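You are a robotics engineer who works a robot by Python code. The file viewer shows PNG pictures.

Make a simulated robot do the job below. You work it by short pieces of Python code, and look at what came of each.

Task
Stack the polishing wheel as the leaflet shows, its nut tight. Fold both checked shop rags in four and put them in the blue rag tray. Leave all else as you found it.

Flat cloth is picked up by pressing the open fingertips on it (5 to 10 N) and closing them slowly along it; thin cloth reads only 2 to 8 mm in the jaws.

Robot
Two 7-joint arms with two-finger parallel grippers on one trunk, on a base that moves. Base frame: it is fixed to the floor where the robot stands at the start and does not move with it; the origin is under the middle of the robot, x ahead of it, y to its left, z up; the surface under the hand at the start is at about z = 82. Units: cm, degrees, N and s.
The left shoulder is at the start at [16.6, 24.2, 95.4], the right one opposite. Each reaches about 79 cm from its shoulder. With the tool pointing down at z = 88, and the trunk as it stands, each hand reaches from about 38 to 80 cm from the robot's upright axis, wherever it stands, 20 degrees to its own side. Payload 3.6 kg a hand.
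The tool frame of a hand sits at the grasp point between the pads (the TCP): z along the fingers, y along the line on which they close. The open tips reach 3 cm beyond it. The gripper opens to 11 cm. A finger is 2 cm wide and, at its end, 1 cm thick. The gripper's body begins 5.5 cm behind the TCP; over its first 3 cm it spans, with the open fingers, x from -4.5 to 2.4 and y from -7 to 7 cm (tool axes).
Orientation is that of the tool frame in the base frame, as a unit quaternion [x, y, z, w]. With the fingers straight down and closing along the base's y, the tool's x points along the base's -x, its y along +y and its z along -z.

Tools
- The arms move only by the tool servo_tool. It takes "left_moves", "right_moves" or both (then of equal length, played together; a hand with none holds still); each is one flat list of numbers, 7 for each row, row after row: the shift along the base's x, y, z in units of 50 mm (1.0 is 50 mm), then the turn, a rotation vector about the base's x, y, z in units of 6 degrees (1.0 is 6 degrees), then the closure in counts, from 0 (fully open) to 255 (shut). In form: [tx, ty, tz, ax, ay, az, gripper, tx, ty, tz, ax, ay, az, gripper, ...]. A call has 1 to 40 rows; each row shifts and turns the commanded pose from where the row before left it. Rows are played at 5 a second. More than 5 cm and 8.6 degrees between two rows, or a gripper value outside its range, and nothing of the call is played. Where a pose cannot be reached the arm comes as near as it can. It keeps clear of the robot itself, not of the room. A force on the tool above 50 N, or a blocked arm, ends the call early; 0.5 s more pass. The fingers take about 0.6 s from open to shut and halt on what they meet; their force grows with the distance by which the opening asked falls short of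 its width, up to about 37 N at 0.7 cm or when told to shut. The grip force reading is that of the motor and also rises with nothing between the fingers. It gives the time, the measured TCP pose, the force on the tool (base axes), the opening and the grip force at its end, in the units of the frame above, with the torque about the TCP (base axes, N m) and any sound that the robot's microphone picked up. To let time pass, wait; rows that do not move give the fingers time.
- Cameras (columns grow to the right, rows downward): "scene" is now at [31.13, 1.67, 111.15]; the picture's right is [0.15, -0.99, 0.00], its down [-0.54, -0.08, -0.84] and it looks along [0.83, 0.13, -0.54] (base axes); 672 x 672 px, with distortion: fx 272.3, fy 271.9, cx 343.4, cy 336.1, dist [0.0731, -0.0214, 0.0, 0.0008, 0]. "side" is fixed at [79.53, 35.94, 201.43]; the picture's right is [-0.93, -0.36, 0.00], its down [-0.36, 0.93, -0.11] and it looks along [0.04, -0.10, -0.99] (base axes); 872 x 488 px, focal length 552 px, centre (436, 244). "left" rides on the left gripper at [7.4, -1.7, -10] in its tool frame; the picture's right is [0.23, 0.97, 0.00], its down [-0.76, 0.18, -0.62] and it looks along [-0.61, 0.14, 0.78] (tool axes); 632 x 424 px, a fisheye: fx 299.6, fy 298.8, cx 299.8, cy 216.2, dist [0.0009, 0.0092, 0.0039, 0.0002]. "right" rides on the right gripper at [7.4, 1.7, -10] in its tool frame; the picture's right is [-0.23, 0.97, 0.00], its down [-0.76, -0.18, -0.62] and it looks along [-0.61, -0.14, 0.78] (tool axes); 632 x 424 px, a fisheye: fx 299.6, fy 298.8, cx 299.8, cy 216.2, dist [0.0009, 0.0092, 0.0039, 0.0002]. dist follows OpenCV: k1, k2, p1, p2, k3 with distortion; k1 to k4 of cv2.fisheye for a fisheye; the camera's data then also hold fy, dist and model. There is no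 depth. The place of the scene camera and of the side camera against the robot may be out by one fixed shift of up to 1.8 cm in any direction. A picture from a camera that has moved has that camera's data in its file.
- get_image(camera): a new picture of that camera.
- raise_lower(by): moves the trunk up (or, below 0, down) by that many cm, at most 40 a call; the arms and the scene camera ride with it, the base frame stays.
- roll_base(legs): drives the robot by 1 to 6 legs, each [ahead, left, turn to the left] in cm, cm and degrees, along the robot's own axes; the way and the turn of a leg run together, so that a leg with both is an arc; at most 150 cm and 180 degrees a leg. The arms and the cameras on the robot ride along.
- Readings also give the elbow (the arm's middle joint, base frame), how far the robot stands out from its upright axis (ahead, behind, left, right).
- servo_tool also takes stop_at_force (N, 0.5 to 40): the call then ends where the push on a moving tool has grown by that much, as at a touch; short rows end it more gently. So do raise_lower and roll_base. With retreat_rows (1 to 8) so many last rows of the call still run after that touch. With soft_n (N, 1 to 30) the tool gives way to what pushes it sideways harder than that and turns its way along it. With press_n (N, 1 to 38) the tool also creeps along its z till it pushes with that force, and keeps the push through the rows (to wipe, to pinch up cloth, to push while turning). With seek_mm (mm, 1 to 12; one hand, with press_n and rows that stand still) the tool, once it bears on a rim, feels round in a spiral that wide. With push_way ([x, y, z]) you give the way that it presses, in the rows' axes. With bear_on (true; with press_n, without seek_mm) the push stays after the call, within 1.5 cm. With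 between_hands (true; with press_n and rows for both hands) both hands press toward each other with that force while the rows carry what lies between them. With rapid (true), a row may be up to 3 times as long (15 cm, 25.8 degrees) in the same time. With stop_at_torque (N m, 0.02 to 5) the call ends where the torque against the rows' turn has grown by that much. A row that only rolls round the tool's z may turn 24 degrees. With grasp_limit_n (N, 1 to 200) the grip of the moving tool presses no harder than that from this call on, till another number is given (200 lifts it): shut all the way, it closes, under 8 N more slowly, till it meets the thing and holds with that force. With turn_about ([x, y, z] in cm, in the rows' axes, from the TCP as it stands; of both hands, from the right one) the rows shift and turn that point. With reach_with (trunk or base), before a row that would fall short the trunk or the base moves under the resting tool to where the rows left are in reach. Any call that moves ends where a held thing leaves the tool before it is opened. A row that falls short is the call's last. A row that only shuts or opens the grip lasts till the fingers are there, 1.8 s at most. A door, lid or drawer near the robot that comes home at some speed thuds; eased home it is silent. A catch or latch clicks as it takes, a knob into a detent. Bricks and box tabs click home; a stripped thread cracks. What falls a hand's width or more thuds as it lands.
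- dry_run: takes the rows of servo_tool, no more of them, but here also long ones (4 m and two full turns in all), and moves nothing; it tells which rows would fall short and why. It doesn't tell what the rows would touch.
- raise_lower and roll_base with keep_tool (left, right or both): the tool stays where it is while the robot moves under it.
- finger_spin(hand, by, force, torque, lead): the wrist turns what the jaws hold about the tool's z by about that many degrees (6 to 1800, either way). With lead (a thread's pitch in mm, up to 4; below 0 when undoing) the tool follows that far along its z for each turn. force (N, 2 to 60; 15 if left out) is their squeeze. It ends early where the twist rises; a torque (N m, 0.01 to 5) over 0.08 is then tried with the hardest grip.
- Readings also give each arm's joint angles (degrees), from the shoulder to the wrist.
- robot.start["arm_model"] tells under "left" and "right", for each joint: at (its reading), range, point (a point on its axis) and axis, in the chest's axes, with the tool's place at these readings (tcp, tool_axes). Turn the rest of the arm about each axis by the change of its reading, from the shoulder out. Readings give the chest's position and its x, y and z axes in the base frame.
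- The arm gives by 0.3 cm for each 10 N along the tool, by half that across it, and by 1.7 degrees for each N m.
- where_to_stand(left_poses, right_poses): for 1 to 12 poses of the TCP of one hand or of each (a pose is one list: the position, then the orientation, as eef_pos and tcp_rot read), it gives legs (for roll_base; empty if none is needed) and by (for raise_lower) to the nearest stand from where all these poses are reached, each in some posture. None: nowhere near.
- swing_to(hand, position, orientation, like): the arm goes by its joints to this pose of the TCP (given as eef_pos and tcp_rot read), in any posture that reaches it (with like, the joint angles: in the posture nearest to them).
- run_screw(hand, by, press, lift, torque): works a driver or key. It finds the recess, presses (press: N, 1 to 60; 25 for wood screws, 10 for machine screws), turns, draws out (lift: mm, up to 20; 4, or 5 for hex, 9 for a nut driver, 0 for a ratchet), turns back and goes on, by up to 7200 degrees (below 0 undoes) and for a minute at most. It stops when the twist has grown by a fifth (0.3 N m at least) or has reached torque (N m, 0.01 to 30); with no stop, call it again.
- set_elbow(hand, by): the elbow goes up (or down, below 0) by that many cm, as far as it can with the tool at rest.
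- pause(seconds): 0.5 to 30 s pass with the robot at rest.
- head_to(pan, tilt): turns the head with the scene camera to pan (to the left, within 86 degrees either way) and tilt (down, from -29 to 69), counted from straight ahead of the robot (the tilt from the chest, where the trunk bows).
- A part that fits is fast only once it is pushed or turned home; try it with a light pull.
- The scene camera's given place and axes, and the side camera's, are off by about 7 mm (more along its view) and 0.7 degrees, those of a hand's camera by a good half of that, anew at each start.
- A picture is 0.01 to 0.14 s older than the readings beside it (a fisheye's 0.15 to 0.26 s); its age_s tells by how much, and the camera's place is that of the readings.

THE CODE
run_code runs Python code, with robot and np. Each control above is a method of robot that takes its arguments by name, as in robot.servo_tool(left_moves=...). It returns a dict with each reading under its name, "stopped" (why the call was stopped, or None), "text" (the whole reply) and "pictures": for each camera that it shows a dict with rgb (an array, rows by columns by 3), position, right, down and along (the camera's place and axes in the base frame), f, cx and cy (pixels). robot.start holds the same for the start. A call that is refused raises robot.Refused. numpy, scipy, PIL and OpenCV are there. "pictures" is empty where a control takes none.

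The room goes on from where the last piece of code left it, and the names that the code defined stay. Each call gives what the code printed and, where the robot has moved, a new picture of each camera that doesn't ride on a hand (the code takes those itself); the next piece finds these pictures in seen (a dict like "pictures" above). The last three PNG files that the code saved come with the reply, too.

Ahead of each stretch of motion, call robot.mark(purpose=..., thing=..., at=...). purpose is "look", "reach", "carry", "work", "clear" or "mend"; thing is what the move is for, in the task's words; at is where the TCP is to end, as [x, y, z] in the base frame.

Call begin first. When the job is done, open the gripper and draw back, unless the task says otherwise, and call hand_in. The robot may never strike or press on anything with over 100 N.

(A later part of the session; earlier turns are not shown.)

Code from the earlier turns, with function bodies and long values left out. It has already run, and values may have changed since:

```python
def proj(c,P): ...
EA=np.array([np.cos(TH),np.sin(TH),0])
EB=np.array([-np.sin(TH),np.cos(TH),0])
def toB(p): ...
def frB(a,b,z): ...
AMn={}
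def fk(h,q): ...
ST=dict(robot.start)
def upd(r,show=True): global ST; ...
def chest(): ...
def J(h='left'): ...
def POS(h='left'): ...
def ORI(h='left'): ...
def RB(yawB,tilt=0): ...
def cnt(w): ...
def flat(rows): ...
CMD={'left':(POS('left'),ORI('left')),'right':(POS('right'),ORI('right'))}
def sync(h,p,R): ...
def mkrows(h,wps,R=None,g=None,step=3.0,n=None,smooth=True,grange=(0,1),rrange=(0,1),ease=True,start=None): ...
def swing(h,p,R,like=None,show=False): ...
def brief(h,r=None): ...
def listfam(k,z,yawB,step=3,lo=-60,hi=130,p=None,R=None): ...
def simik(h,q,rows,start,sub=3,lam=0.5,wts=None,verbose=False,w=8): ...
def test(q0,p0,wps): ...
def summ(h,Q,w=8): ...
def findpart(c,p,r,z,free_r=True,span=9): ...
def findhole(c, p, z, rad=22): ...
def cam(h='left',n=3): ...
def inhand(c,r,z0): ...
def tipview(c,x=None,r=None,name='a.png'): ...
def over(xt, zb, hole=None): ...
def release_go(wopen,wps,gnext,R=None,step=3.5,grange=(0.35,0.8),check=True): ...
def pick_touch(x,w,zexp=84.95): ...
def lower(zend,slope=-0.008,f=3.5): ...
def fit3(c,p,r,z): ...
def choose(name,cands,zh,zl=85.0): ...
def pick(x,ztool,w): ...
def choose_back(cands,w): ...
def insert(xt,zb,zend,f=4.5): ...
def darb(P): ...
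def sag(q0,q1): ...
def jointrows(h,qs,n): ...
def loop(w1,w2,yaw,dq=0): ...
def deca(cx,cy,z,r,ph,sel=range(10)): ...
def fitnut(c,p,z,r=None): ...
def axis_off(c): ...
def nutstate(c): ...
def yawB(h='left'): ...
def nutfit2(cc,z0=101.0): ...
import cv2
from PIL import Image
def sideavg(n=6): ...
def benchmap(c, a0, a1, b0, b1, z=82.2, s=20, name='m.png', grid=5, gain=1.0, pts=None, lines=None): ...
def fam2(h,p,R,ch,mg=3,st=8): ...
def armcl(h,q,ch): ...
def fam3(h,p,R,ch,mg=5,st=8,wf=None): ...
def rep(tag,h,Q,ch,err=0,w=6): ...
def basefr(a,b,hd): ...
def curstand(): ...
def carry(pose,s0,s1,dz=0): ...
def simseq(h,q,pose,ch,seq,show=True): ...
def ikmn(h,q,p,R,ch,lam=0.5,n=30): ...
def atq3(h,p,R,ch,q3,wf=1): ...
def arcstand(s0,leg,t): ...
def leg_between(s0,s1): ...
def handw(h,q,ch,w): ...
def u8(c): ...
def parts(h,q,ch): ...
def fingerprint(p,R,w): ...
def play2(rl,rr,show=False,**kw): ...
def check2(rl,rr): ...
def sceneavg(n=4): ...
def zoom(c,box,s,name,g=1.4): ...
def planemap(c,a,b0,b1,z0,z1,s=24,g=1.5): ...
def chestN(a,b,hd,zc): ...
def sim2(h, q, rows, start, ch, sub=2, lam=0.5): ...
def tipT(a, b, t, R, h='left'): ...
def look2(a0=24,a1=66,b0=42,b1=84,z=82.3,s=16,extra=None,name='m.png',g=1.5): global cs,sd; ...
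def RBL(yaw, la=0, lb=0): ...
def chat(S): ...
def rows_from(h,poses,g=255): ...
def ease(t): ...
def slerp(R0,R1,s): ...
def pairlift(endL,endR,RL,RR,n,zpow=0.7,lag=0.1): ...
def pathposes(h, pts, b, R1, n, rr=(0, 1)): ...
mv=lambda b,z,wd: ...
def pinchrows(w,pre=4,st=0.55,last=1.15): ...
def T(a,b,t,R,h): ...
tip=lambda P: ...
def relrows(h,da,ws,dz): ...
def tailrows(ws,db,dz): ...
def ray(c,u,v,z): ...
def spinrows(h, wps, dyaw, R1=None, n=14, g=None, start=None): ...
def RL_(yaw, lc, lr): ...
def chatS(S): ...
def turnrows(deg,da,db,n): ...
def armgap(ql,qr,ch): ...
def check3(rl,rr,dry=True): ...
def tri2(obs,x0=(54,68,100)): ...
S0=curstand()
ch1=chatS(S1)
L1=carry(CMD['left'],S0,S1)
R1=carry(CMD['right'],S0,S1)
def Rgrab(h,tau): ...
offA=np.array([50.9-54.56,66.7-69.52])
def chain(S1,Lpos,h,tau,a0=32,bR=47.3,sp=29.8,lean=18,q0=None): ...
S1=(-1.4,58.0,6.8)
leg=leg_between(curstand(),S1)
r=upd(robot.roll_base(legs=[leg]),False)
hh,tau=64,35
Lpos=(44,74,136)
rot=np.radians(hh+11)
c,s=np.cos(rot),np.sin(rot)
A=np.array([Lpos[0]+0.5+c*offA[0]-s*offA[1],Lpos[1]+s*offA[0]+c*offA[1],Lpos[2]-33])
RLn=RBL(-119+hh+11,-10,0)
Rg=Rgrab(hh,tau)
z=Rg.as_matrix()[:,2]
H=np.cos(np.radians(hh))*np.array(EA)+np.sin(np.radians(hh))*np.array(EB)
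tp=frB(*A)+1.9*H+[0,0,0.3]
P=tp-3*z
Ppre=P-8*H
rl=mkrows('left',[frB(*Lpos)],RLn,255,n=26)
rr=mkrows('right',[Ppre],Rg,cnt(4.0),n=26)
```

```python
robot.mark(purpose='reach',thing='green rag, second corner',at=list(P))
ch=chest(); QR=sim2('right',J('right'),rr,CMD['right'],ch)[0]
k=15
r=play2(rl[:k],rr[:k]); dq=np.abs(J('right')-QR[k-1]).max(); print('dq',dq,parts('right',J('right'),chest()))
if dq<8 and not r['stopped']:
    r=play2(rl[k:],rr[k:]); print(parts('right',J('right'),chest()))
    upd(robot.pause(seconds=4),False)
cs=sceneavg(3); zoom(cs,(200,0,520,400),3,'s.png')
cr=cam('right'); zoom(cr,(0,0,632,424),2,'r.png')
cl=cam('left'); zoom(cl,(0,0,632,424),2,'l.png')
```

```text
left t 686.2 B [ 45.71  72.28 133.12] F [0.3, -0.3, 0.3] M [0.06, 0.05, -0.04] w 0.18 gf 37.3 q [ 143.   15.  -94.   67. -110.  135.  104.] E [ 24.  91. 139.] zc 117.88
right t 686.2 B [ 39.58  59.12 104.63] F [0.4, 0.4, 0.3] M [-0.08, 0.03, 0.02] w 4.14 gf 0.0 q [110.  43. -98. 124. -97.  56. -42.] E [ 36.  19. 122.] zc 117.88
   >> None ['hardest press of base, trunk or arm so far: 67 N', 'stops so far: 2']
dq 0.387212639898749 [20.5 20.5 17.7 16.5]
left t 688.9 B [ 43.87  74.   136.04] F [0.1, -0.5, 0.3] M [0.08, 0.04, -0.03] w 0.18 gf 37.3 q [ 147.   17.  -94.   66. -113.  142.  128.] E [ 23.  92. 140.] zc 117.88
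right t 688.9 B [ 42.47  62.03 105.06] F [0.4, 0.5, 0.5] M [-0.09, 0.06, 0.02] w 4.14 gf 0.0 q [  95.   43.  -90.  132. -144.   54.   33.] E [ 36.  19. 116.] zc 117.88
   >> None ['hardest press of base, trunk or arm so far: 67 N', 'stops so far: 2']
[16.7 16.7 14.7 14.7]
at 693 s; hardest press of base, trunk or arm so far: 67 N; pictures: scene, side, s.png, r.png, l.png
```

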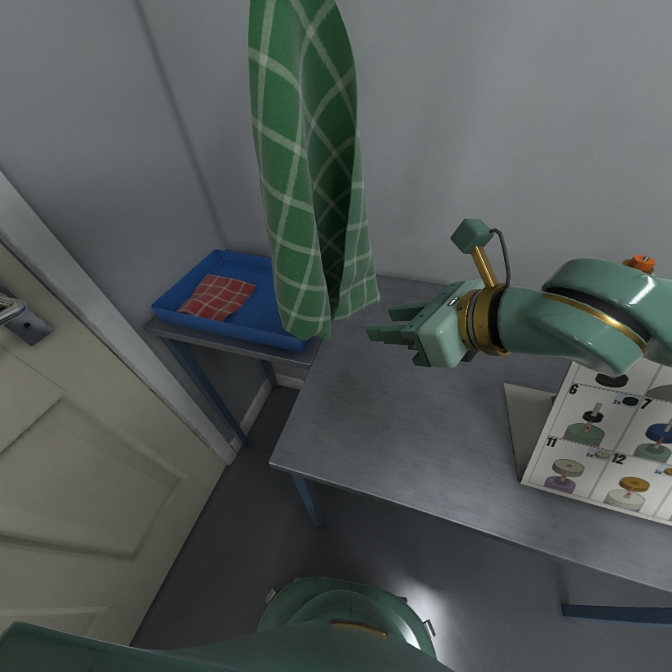

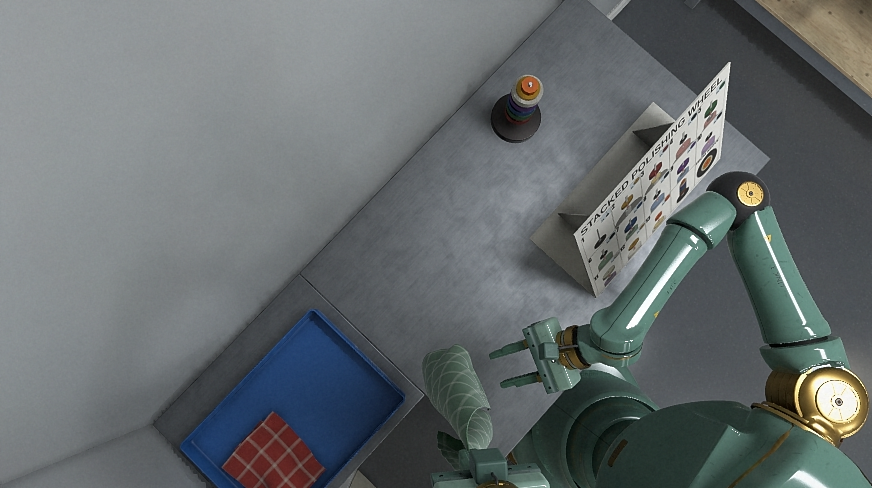

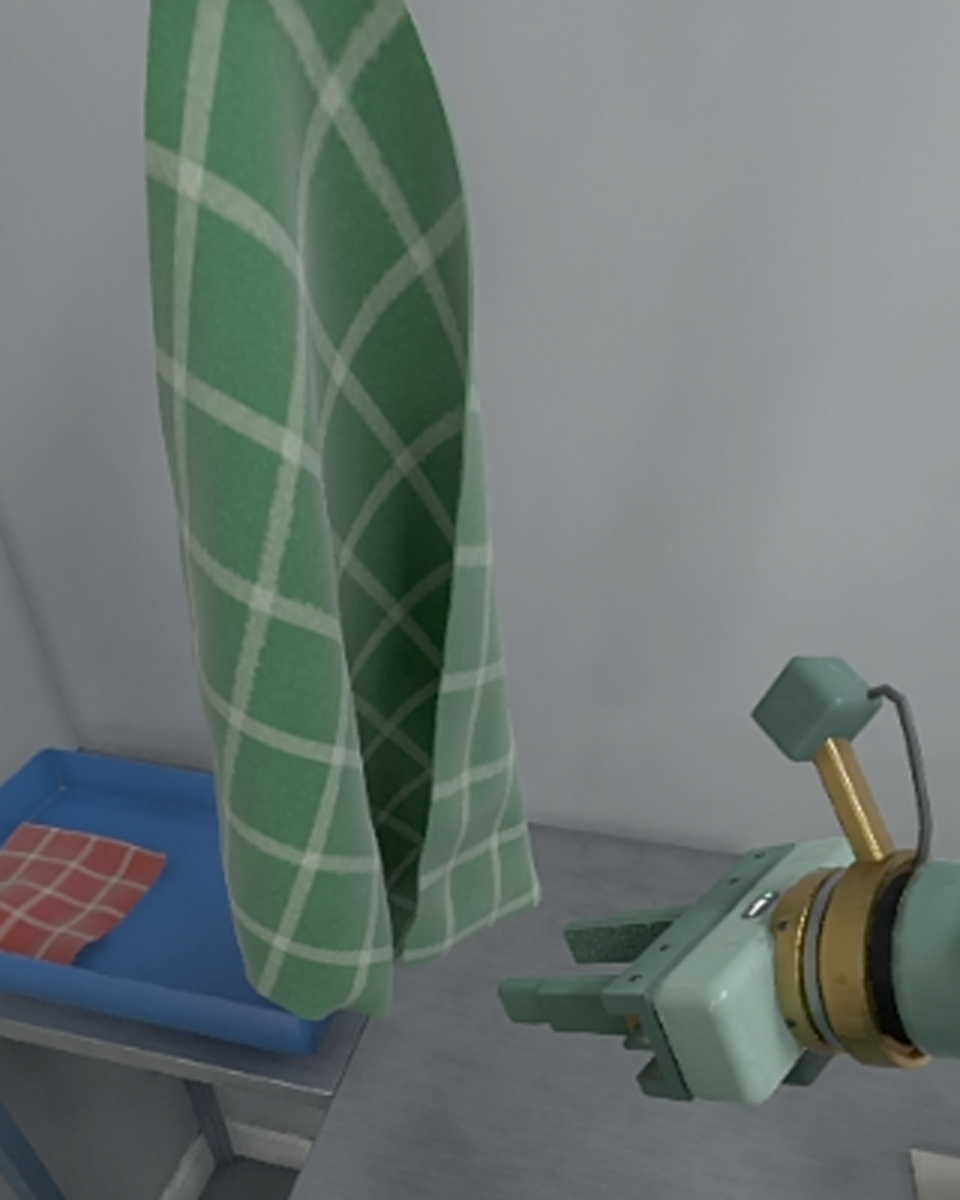

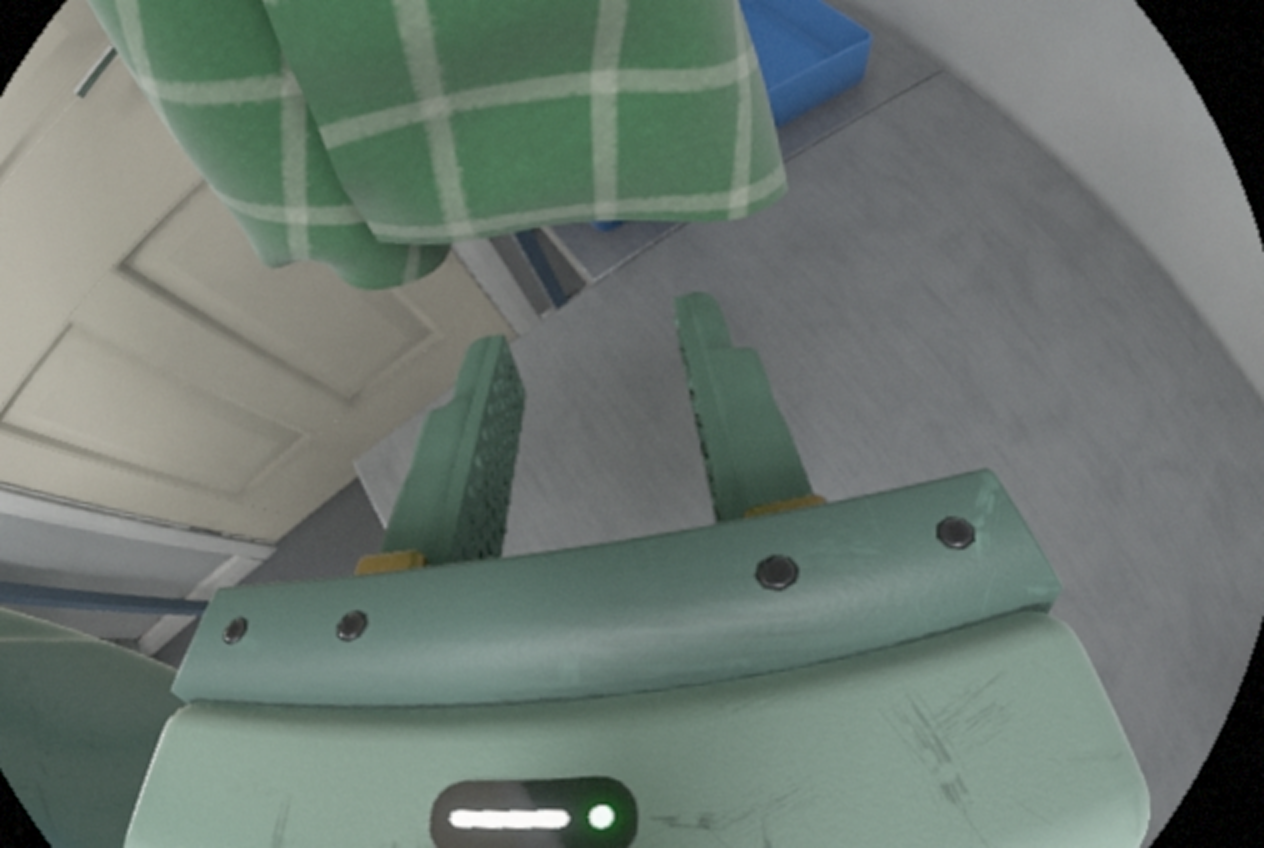

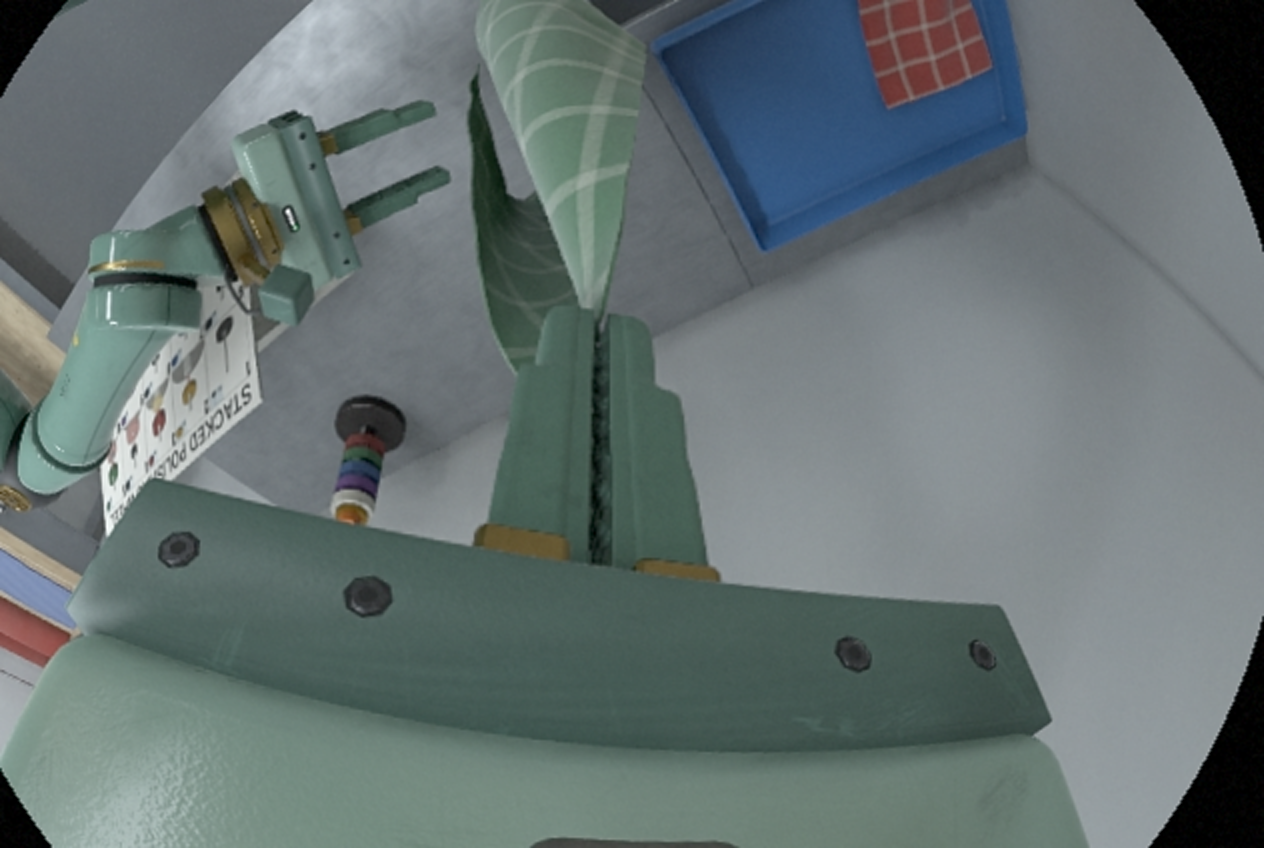

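```python
cr0=cr
cs=sceneavg(3); cr=cam('right'); cl=cam('left'); sd=sideavg(3)
print(np.abs(np.asarray(cr['rgb'])-np.asarray(cr0['rgb']))[:150].mean())
zoom(cs,(260,220,420,380),6,'s.png')
zoom(cr,(100,0,420,200),4,'r.png')
a=zoom(sd,(400,330,560,488),5,None); b=zoom(cl,(180,0,338,158),5,None)
Image.fromarray(np.hstack([a,b])).save('l.png')
```

```text
4.627376933895921
at 693 s; hardest press of base, trunk or arm so far: 67 N; pictures: s.png, r.png, l.png
```

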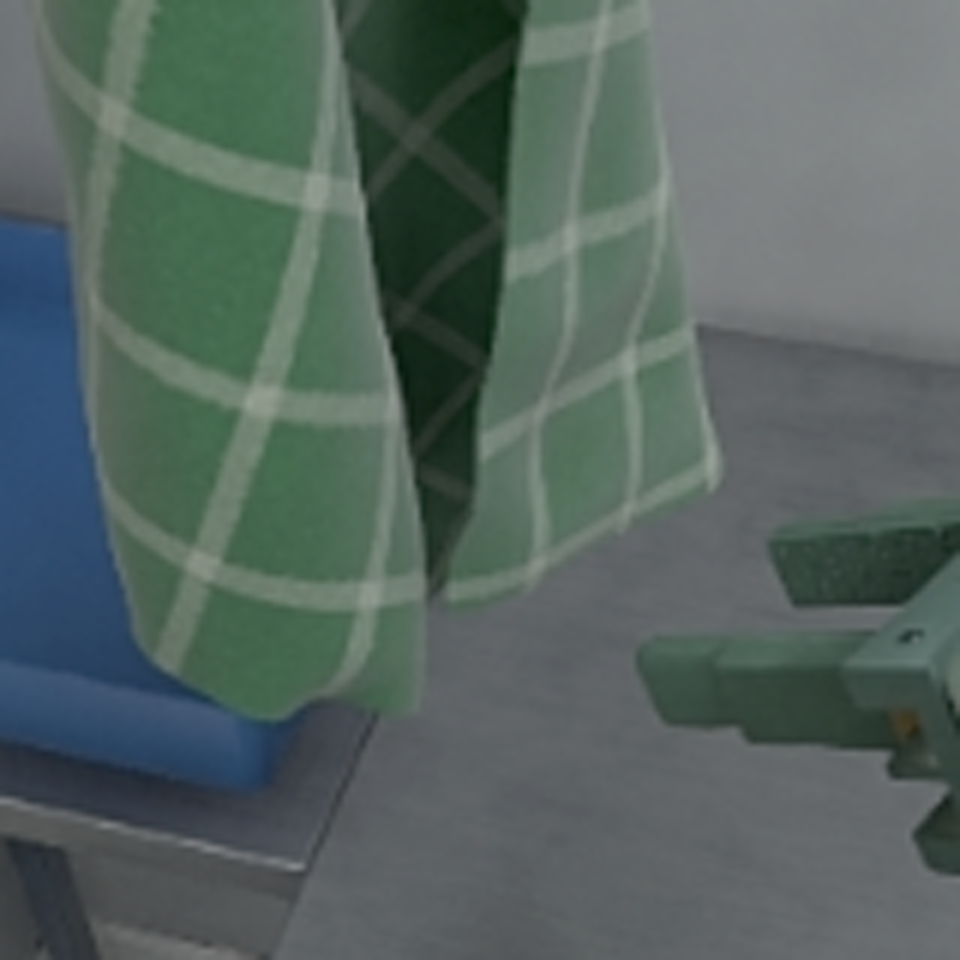

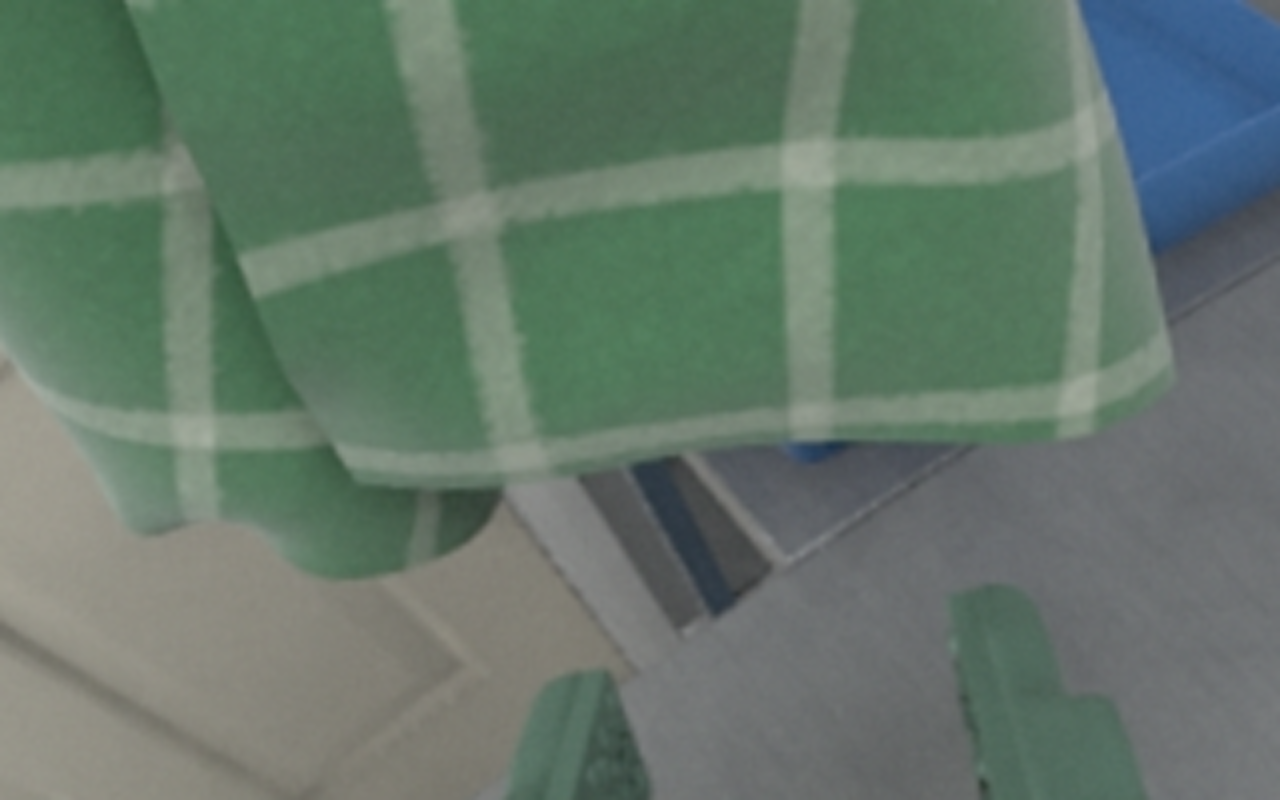

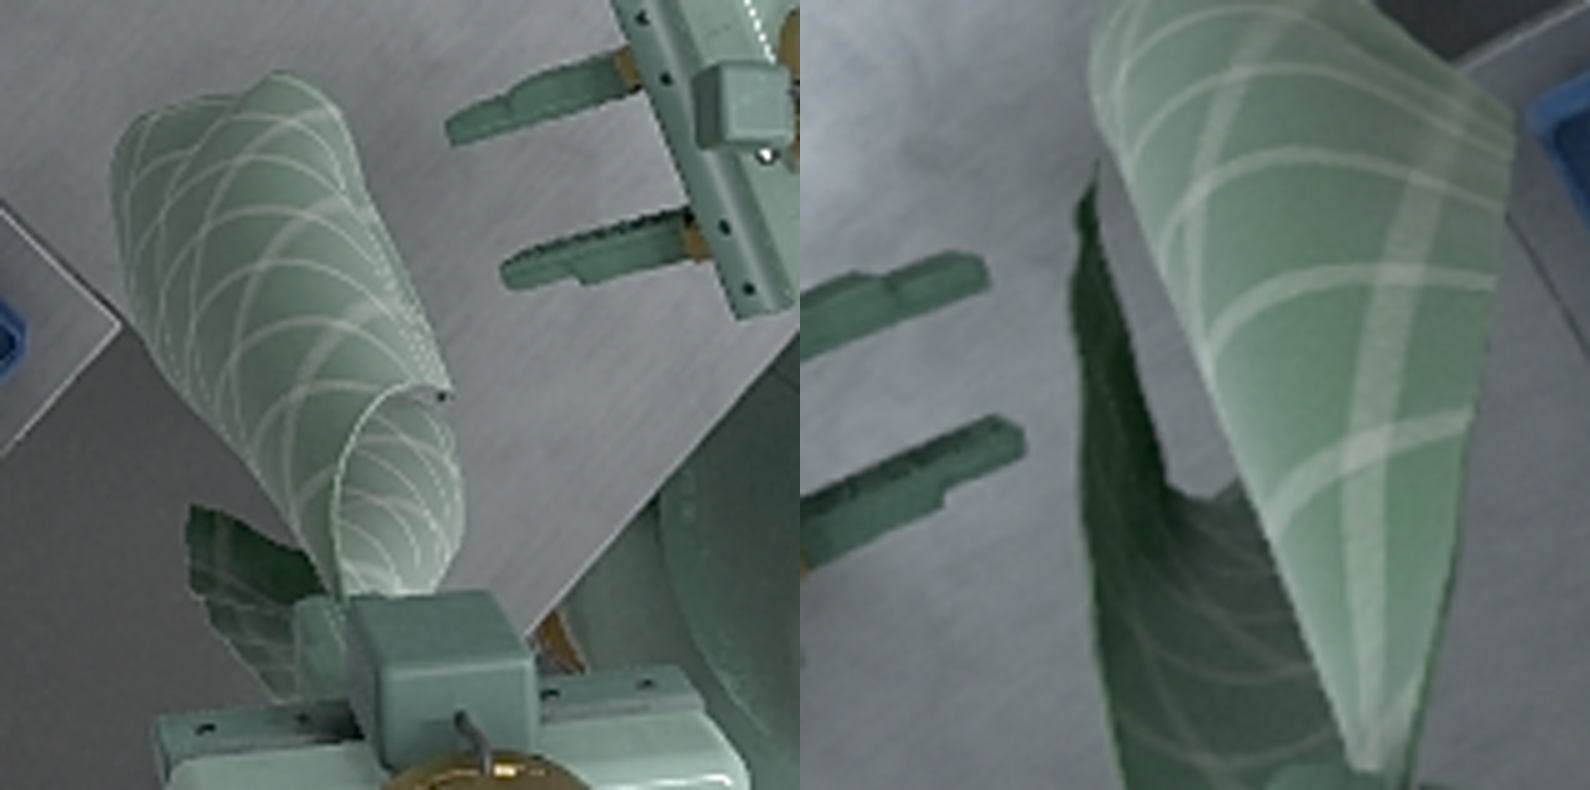

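```python
print('A',tri2([(cs,(334.2,320)),(cr,(188.75,120.5)),(cl,(239.6,32))]))
for u,v in[((349.2,316.3),(230.5,114.3)),((364.7,305),(302.5,104.5)),((378.7,298),(370,98.75)),((350.3,288),(217.5,53.5)),((365,279.5),(302.5,40)),((340,294),(162.5,68.5))]:
    print(tri2([(cs,u),(cr,v)]))
print('bottom',tri2([(cs,(329,338.5)),(cr,(134,133))]),tri2([(cs,(305,340)),(cr,(187,145))]))
ims=[benchmap(u8(k),32,60,60,86,z=z,s=24,gain=1.5,name=None) for k,z in((sd,102),(cl,102))]
Image.fromarray(np.hstack(ims)).save('m.png')
```

```text
A (array([ 40.5,  70. , 105.2]), array([-3.3,  2.3,  2.3, -2.9, -7.3, -2.1]))
(array([ 42.4,  68.1, 105.5]), array([-1.4, -2.2,  0.2,  0.9]))
(array([ 45.6,  66.5, 105. ]), array([-0.6, -1. ,  0. ,  0.4]))
(array([ 48.7,  65. , 104.3]), array([-1.3, -2.1,  0.1,  0.9]))
(array([ 43.3,  68. , 109.2]), array([-0., -0.,  0.,  0.]))
(array([ 46.5,  66.7, 108.5]), array([-0., -0., -0.,  0.]))
(array([ 41.2,  68.8, 109.7]), array([ 0.2,  0.5, -0. , -0.2]))
bottom (array([ 37.6,  70. , 106.7]), array([-5.4, -8.5,  1.1,  4.2])) (array([ 38.8,  72.7, 101.1]), array([ 5.2,  7.5, -1. , -4.5]))
at 693 s; hardest press of base, trunk or arm so far: 67 N; pictures: m.png
```

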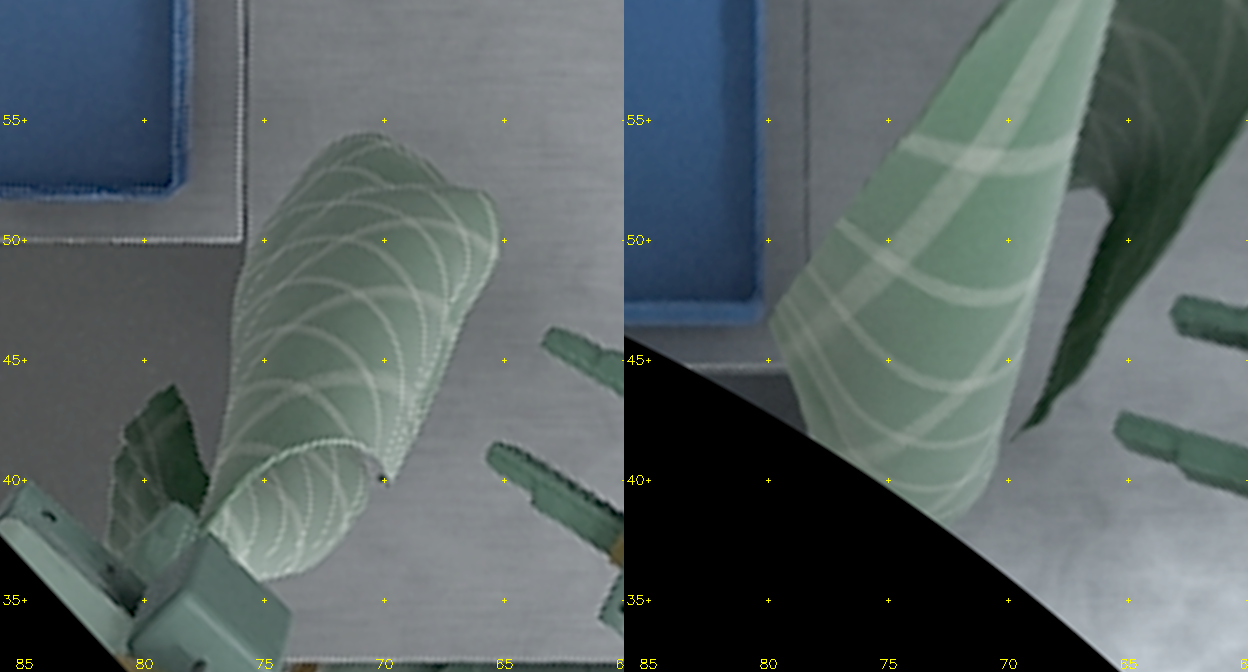

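```python
ims=[zoom(sd,(400,330,560,488),3,None)]
for i in range(3):
    upd(robot.pause(seconds=1.5),False); s_=sideavg(1); ims.append(zoom(s_,(400,330,560,488),3,None))
Image.fromarray(np.hstack(ims)).save('l.png'); print(ST['time'])
```

```text
697.4
at 697 s; hardest press of base, trunk or arm so far: 67 N; pictures: scene, side, l.png
```

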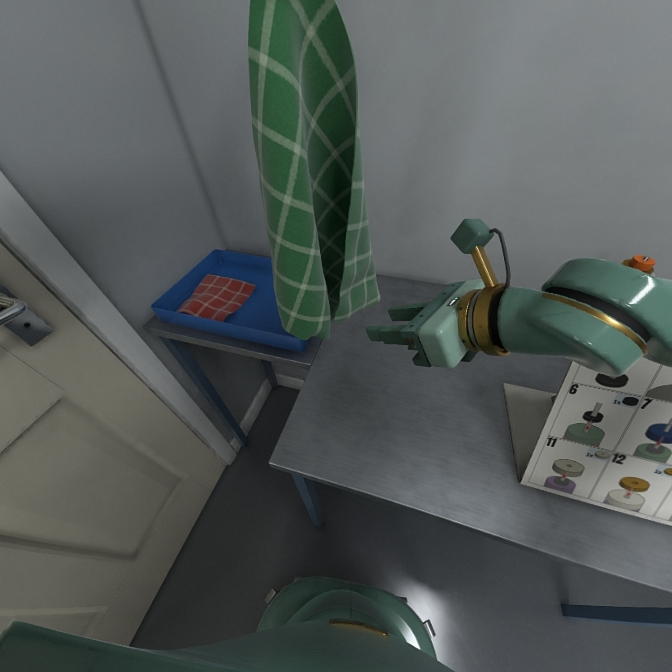

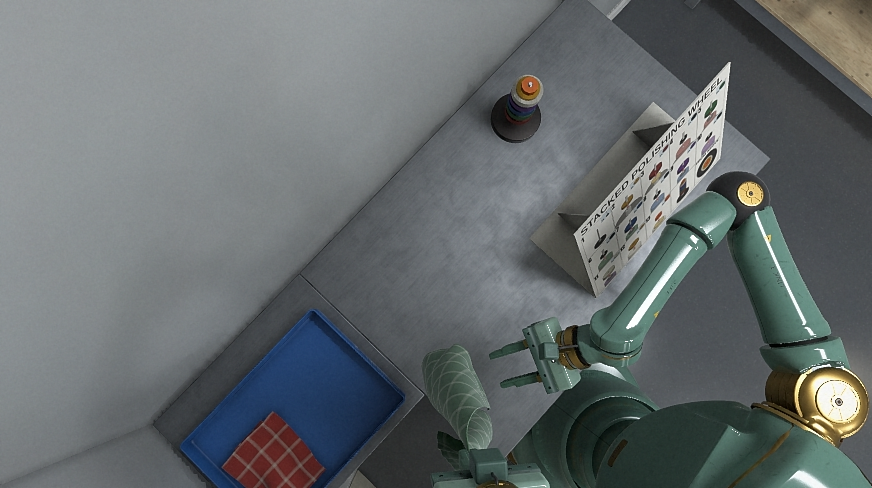

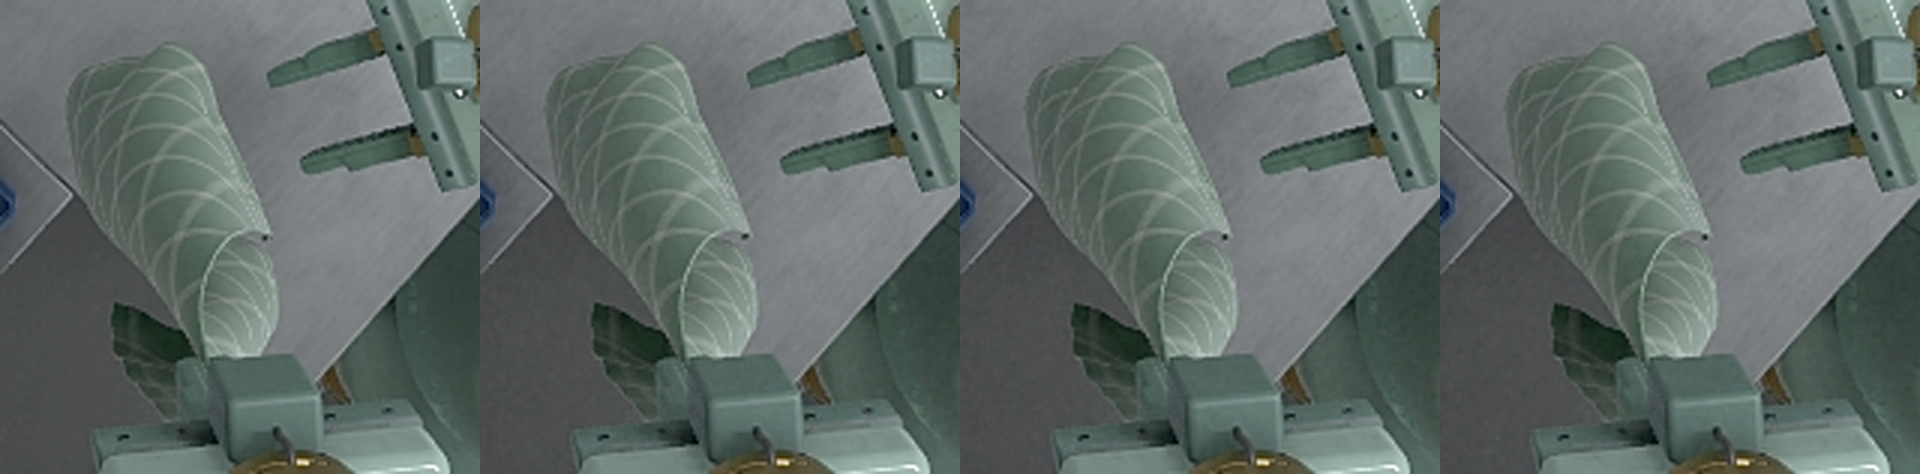

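```python
ch=chest(); L0=CMD['left']; A0=np.array([40.7,69.8,105.0])
print('R shoulder',toB(ch[1]@fk('right',J('right'))[2][1]+ch[0]))
def Hd(h): return np.cos(np.radians(h))*np.array(EA)+np.sin(np.radians(h))*np.array(EB)
for d in [(0,0,0),(6,-4,-6),(8,-6,-9)]:
    Lp=toB(L0[0])+d; A=A0+d
    rl=mkrows('left',[frB(*Lp)],None,255,n=20); QL,eL,e1=sim2('left',J('left'),rl,L0,ch); rep('L %s'%(d,),'left',QL,ch,e1)
    for hh in (0,15,30):
        for tau in (40,55):
            Rg=Rgrab(hh,tau); z=Rg.as_matrix()[:,2]; tp=frB(*A)+1.9*Hd(hh)+[0,0,0.3]; P=tp-3*z; Ppre=P-4*Hd(hh)
            rr=mkrows('right',[Ppre],Rg,cnt(4.0),n=20); QR,eR,e2=sim2('right',J('right'),rr,CMD['right'],ch)
            rep('  h%d t%d'%(hh,tau),'right',QR,ch,e2)
            W=toB(ch[1]@fk('right',QR[-1])[2][5]+ch[0])
            print('        wrist',W.round(),'parts',np.min([parts('right',q,ch) for q in QR],0), robot.dry_run(left_moves=flat(rl),right_moves=flat(rr))['text'][:150])
```

```text
R shoulder [  8.86  35.07 117.58]
L (0, 0, 0) l q [ 147.   17.  -94.   65. -113.  142.  127.] E [ 23.  92. 140.] mg 22(j6) arm 53.1 hand 40.5 wall 35.7 arb 65.1 err 0.00
  h0 t40   r q [ 127.  -10. -102.  115. -149.  119.   92.] E [ 34.  47. 131.] mg 0(j5) arm 9.6 hand 12.8 wall 37.5 arb 40.5 err 0.00
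        wrist [ 22.  70. 120.] parts [15.1 15.1 14.8 14.8] every row is in reach
  h0 t55   r q [ 114.   -4.  -90.  110. -151.  127.   74.] E [ 38.  44. 126.] mg 4(j5) arm 9.9 hand 12.8 wall 37.5 arb 40.5 err 0.00
        wrist [ 26.  70. 123.] parts [15.4 15.4 14.8 14.8] every row is in reach
  h15 t40  r q [ 123.   -1. -101.  125. -157.  112.   85.] E [ 37.  42. 130.] mg 0(j5) arm 9.6 hand 12.7 wall 37.5 arb 40.4 err 0.00
        wrist [ 22.  65. 120.] parts [15.1 15.1 14.8 14.8] every row is in reach
  h15 t55  r q [ 114.    3.  -89.  118. -149.  116.   68.] E [ 39.  40. 126.] mg 8(j5) arm 10.2 hand 12.7 wall 37.5 arb 40.4 err 0.00
        wrist [ 26.  66. 123.] parts [15.7 15.7 14.8 14.8] every row is in reach
  h30 t40  r q [ 116.   10.  -98.  132. -163.  104.   73.] E [ 39.  36. 126.] mg 0(j5) arm 9.6 hand 12.7 wall 37.5 arb 40.3 err 0.00
        wrist [ 24.  60. 120.] parts [15.1 15.1 14.8 14.8] every row is in reach
  h30 t55  r q [ 112.   11.  -89.  123. -145.  104.   59.] E [ 39.  36. 125.] mg 11(j4) arm 10.3 hand 12.7 wall 37.5 arb 40.3 err 0.00
        wrist [ 28.  62. 123.] parts [16.  16.  14.8 14.8] every row is in reach
L (6, -4, -6) l q [ 137.    9.  -92.   59. -115.  133.  133.] E [ 27.  88. 137.] mg 23(j6) arm 45.3 hand 33.0 wall 29.7 arb 56.4 err 0.00
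  h0 t40   r q [ 130.   -8. -120.  117. -145.   95.  109.] E [ 35.  45. 132.] mg 0(j5) arm 9.5 hand 12.6 wall 36.8 arb 40.2 err 2.06
        wrist [ 28.  66. 114.] parts [15.  15.  14.3 14.3] right hand would fall short: row 7, 8, 9, 10, 11, 12 (row 7: joint 5 at its end (1 is at the shoulder); short by 0.4 cm and 4.0 degrees; another postu
  h0 t55   r q [ 105.    7.  -95.  112. -159.  120.   71.] E [ 40.  38. 121.] mg 1(j5) arm 9.2 hand 12.6 wall 37.3 arb 40.2 err 0.00
        wrist [ 32.  66. 117.] parts [14.7 14.7 14.5 14.5] every row is in reach
  h15 t40  r q [ 130.    1. -123.  126. -155.   86.  106.] E [ 36.  40. 132.] mg 0(j5) arm 9.6 hand 12.5 wall 37.2 arb 40.2 err 0.91
        wrist [ 28.  61. 114.] parts [15.1 15.1 14.3 14.3] every row is in reach
  h15 t55  r q [ 104.   14.  -95.  119. -156.  108.   64.] E [ 40.  34. 120.] mg 5(j5) arm 9.5 hand 12.5 wall 37.3 arb 40.2 err 0.00
        wrist [ 32.  62. 117.] parts [15.  15.  14.5 14.5] every row is in reach
  h30 t40  r q [ 130.   10. -126.  131. -162.   72.  101.] E [ 37.  35. 132.] mg 0(j5) arm 9.3 hand 12.5 wall 37.2 arb 40.1 err 0.42
        wrist [ 30.  56. 114.] parts [14.8 14.8 14.  14. ] right hand would fall short: row 15 (row 15: joint 5 at its end (1 is at the shoulder); short by 0.3 cm and 2.0 degrees; another posture of the arm re
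  h30 t55  r q [ 103.   21.  -95.  122. -151.   95.   54.] E [ 40.  30. 120.] mg 11(j5) arm 9.9 hand 12.5 wall 36.5 arb 40.1 err 0.00
        wrist [ 34.  58. 117.] parts [15.4 15.4 14.6 14.6] every row is in reach
L (8, -6, -9) l q [ 132.    5.  -91.   56. -116.  129.  136.] E [ 29.  86. 135.] mg 23(j6) arm 41.6 hand 29.6 wall 27.7 arb 52.6 err 0.00
  h0 t40   r q [ 128.   -6. -127.  118. -149.   91.  113.] E [ 36.  44. 131.] mg 0(j5) arm 9.5 hand 11.6 wall 35.2 arb 39.4 err 4.89
        wrist [ 30.  64. 111.] parts [15.  15.  14.1 14.1] right hand would fall short: row 7, 8, 9, 10, 11, 12, 13, 14, 15, 16 (row 7: joint 5 at its end (1 is at the shoulder); short by 0.4 cm and 3.0 degree
  h0 t55   r q [ 102.   11.  -99.  113. -160.  114.   73.] E [ 40.  36. 119.] mg 0(j5) arm 8.8 hand 12.5 wall 36.6 arb 40.1 err 0.00
        wrist [ 34.  64. 114.] parts [14.3 14.3 13.8 13.8] every row is in reach
  h15 t40  r q [ 130.    0. -131.  125. -159.   79.  114.] E [ 36.  40. 132.] mg 0(j5) arm 9.5 hand 10.6 wall 35.1 arb 38.5 err 5.80
        wrist [ 30.  59. 111.] parts [15.1 15.1 14.  14. ] right hand would fall short: row 8, 9, 10, 11, 12, 13, 14, 15, 16 (row 8: joint 5 at its end (1 is at the shoulder); short by 0.4 cm and 3.0 degrees; 
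  h15 t55  r q [ 100.   18.  -97.  118. -160.  104.   63.] E [ 40.  32. 118.] mg 3(j5) arm 8.4 hand 12.4 wall 35.5 arb 40.1 err 0.00
        wrist [ 34.  60. 114.] parts [13.9 13.9 13.1 13.2] every row is in reach
  h30 t40  r q [ 118.   26. -121.  129. -163.   80.   80.] E [ 38.  27. 126.] mg 1(j5) arm 9.2 hand 6.9 wall 33.2 arb 34.6 err 7.05
        wrist [ 34.  52. 112.] parts [15.1 15.1 13.7 13.7] right hand would fall short: row 10, 11, 12, 13, 14, 15, 16 (row 10: joint 5 at its end (1 is at the shoulder); short by 0.4 cm and 2.0 degrees; anoth
  h30 t55  r q [  99.   26.  -96.  121. -154.   90.   52.] E [ 39.  28. 117.] mg 9(j5) arm 8.2 hand 12.4 wall 34.5 arb 40.0 err 0.00
        wrist [ 36.  56. 114.] parts [14.3 14.3 12.7 12.7] every row is in reach
at 697 s; hardest press of base, trunk or arm so far: 67 N; pictures: scene, side
```

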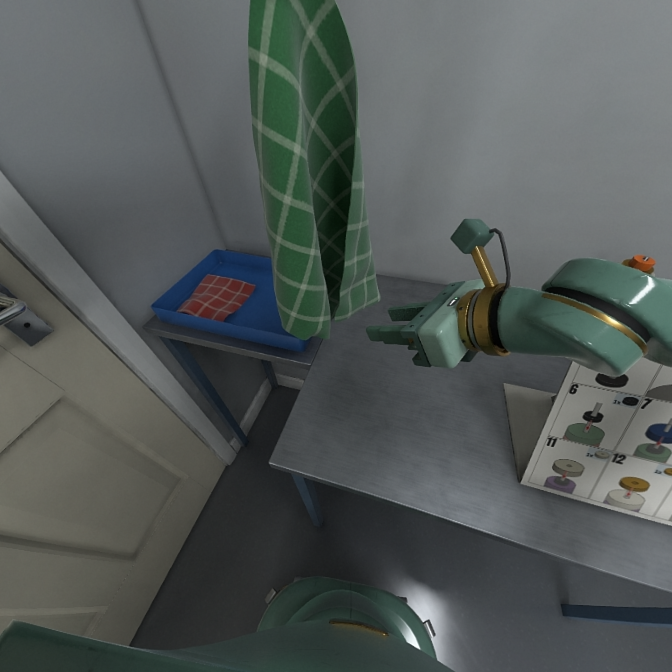

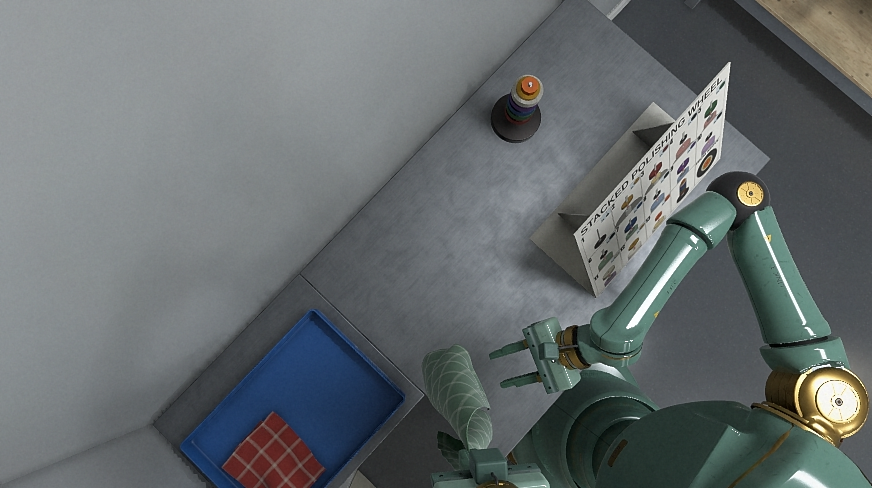

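```python
for hh,tau in[(35,38),(25,38),(15,38)]:
    Rg=Rgrab(hh,tau); z=Rg.as_matrix()[:,2]; tp=frB(*A0)+1.9*Hd(hh)+[0,0,0.3]; P=tp-3*z
    for q3 in(-90,-100,-110,-118):
        q=atq3('right',P,Rg,ch,q3)
        print(hh,tau,q3,None if q is None else (q.round(),toB(ch[1]@fk('right',q)[2][3]+ch[0]).round(),parts('right',q,ch)))
for q3 in(-90,-100,-110,-118):
    q=atq3('right',CMD['right'][0],CMD['right'][1],ch,q3); print(q3,q.round(),toB(ch[1]@fk('right',q)[2][3]+ch[0]).round())
def fingbox(h,w,p=None,R=None):
    p=POS(h) if p is None else p; M=(ORI(h) if R is None else R).as_matrix(); out=[]
    for s in(-1,1):
        for y in(w/2,w/2+1):
            out.append([p+M@np.array([x,s*y,z]) for x,z in[(-1,0),(-1,3),(1,3),(1,0)]])
    return out
def drawz(c,box,s,polys,g=1.4,pts=()):
    im=zoom(c,box,s,None,g).copy()
    for L in polys:
        uv=(proj(c,np.array(L))+0.5-np.array(box[:2]))*s
        cv2.polylines(im,[uv.round().astype(np.int32)],False,(255,0,255),1)
    for p in pts:
        uv=(proj(c,p)[0]+0.5-np.array(box[:2]))*s; cv2.circle(im,tuple(int(x) for x in uv.round()),4,(255,255,0),1)
    return im
fb=fingbox('right',4.14)
a=drawz(cs,(320,280,420,360),8,fb); b=drawz(sd,(460,330,560,410),8,fb); c_=drawz(cl,(170,20,270,100),8,fb); d=drawz(cr,(180,100,380,260),4,fb)
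Image.fromarray(np.vstack([np.hstack([a,b]),np.hstack([c_,d])])).save('m.png')
```

```text
35 38 -90 None
35 38 -100 (array([ 115.,   12., -100.,  127., -162.,   91.,   71.]), array([ 39.,  35., 126.]), array([20.5, 20.5, 20.2, 20.8]))
35 38 -110 (array([ 127.,    9., -110.,  127., -154.,   79.,   86.]), array([ 37.,  36., 132.]), array([26.9, 26.9, 25.3, 25.3]))
35 38 -118 (array([ 138.,    4., -118.,  127., -150.,   67.,   99.]), array([ 34.,  39., 136.]), array([32.2, 32.4, 29.5, 29.2]))
25 38 -90 None
25 38 -100 None
25 38 -110 (array([ 130.,    3., -110.,  124., -152.,   87.,   91.]), array([ 36.,  40., 133.]), array([28.2, 28.2, 27.3, 27.5]))
25 38 -118 (array([ 141.,   -2., -118.,  124., -144.,   73.,  104.]), array([ 32.,  42., 138.]), array([34. , 34.5, 32.1, 31.9]))
15 38 -90 None
15 38 -100 None
15 38 -110 (array([ 132.,   -3., -110.,  120., -148.,   95.,   95.]), array([ 35.,  42., 133.]), array([29.7, 29.7, 29.3, 29.6]))
15 38 -118 (array([ 144.,   -8., -118.,  120., -137.,   78.,  108.]), array([ 30.,  45., 138.]), array([35.6, 36.6, 34.7, 34.4]))
-90 [  96.   43.  -90.  132. -145.   54.   33.] [ 36.  19. 116.]
-100 [ 105.   42. -100.  132. -145.   47.   42.] [ 36.  19. 120.]
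-110 [ 114.   41. -110.  132. -148.   41.   53.] [ 36.  20. 123.]
-118 [ 121.   38. -118.  132. -152.   36.   64.] [ 35.  21. 126.]
at 697 s; hardest press of base, trunk or arm so far: 67 N; pictures: m.png
```

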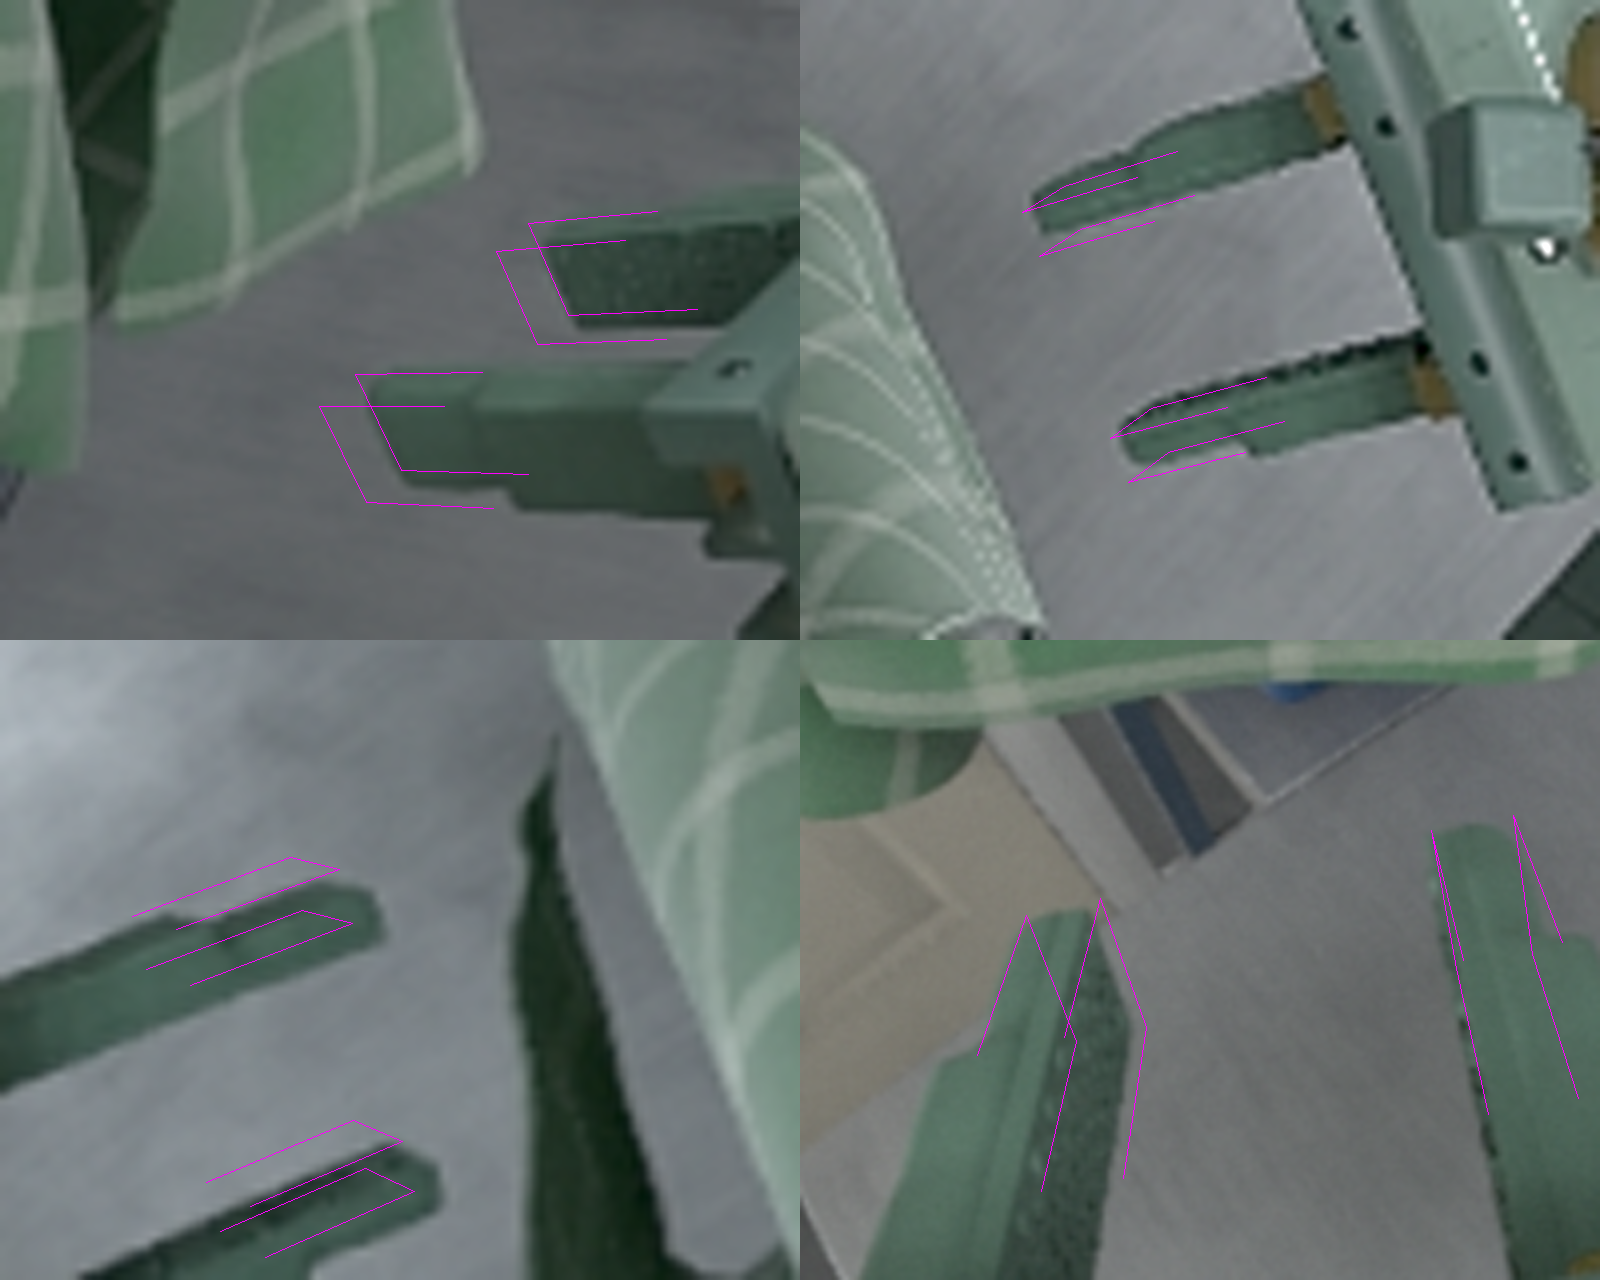

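```python
oS=np.array([5,-2.]); oL=np.array([4,2.5]); oD=np.array([0.3,-2])
print('A',tri2([(cs,np.array((334.2,320))-oS),(cr,(188.75,120.5)),(cl,np.array((239.6,32))-oL)]))
for u,v in[((349.2,316.3),(230.5,114.3)),((364.7,305),(302.5,104.5)),((378.7,298),(370,98.75)),((350.3,288),(217.5,53.5)),((365,279.5),(302.5,40)),((340,294),(162.5,68.5))]:
    print(tri2([(cs,np.array(u)-oS),(cr,v)]))
# belly: stripe crossings seen by both
print('belly',tri2([(cs,np.array((260+372/6,220+598/6))-oS),(cr,(100+195/4,430/4))]),tri2([(cs,np.array((260+395/6,220+408/6))-oS),(cr,(100+180/4,165/4))]))
```

```text
A (array([ 40.4,  70.1, 105. ]), array([ 0.1,  1.7,  0.8, -1.7, -2.6, -1.5]))
(array([ 42.4,  68.7, 104.8]), array([-0.9, -1.4,  0.1,  0.7]))
(array([ 45.8,  67.1, 104.1]), array([-0.2, -0.3,  0. ,  0.1]))
(array([ 49.3,  65.7, 103.1]), array([-0.9, -1.3,  0. ,  0.6]))
(array([ 43.4,  68.7, 108.7]), array([-0. , -0.1,  0. ,  0. ]))
(array([ 46.9,  67.5, 107.8]), array([-0.1, -0.2, -0. ,  0.1]))
(array([ 41.1,  69.4, 109.3]), array([ 0.2,  0.5, -0. , -0.2]))
belly (array([ 39. ,  71.3, 106.6]), array([-0.3, -0.5,  0.1,  0.2])) (array([ 41.1,  71.3, 110. ]), array([-0.1, -0.4,  0. ,  0.2]))
at 697 s; hardest press of base, trunk or arm so far: 67 N; pictures: none, as the robot has not moved
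```

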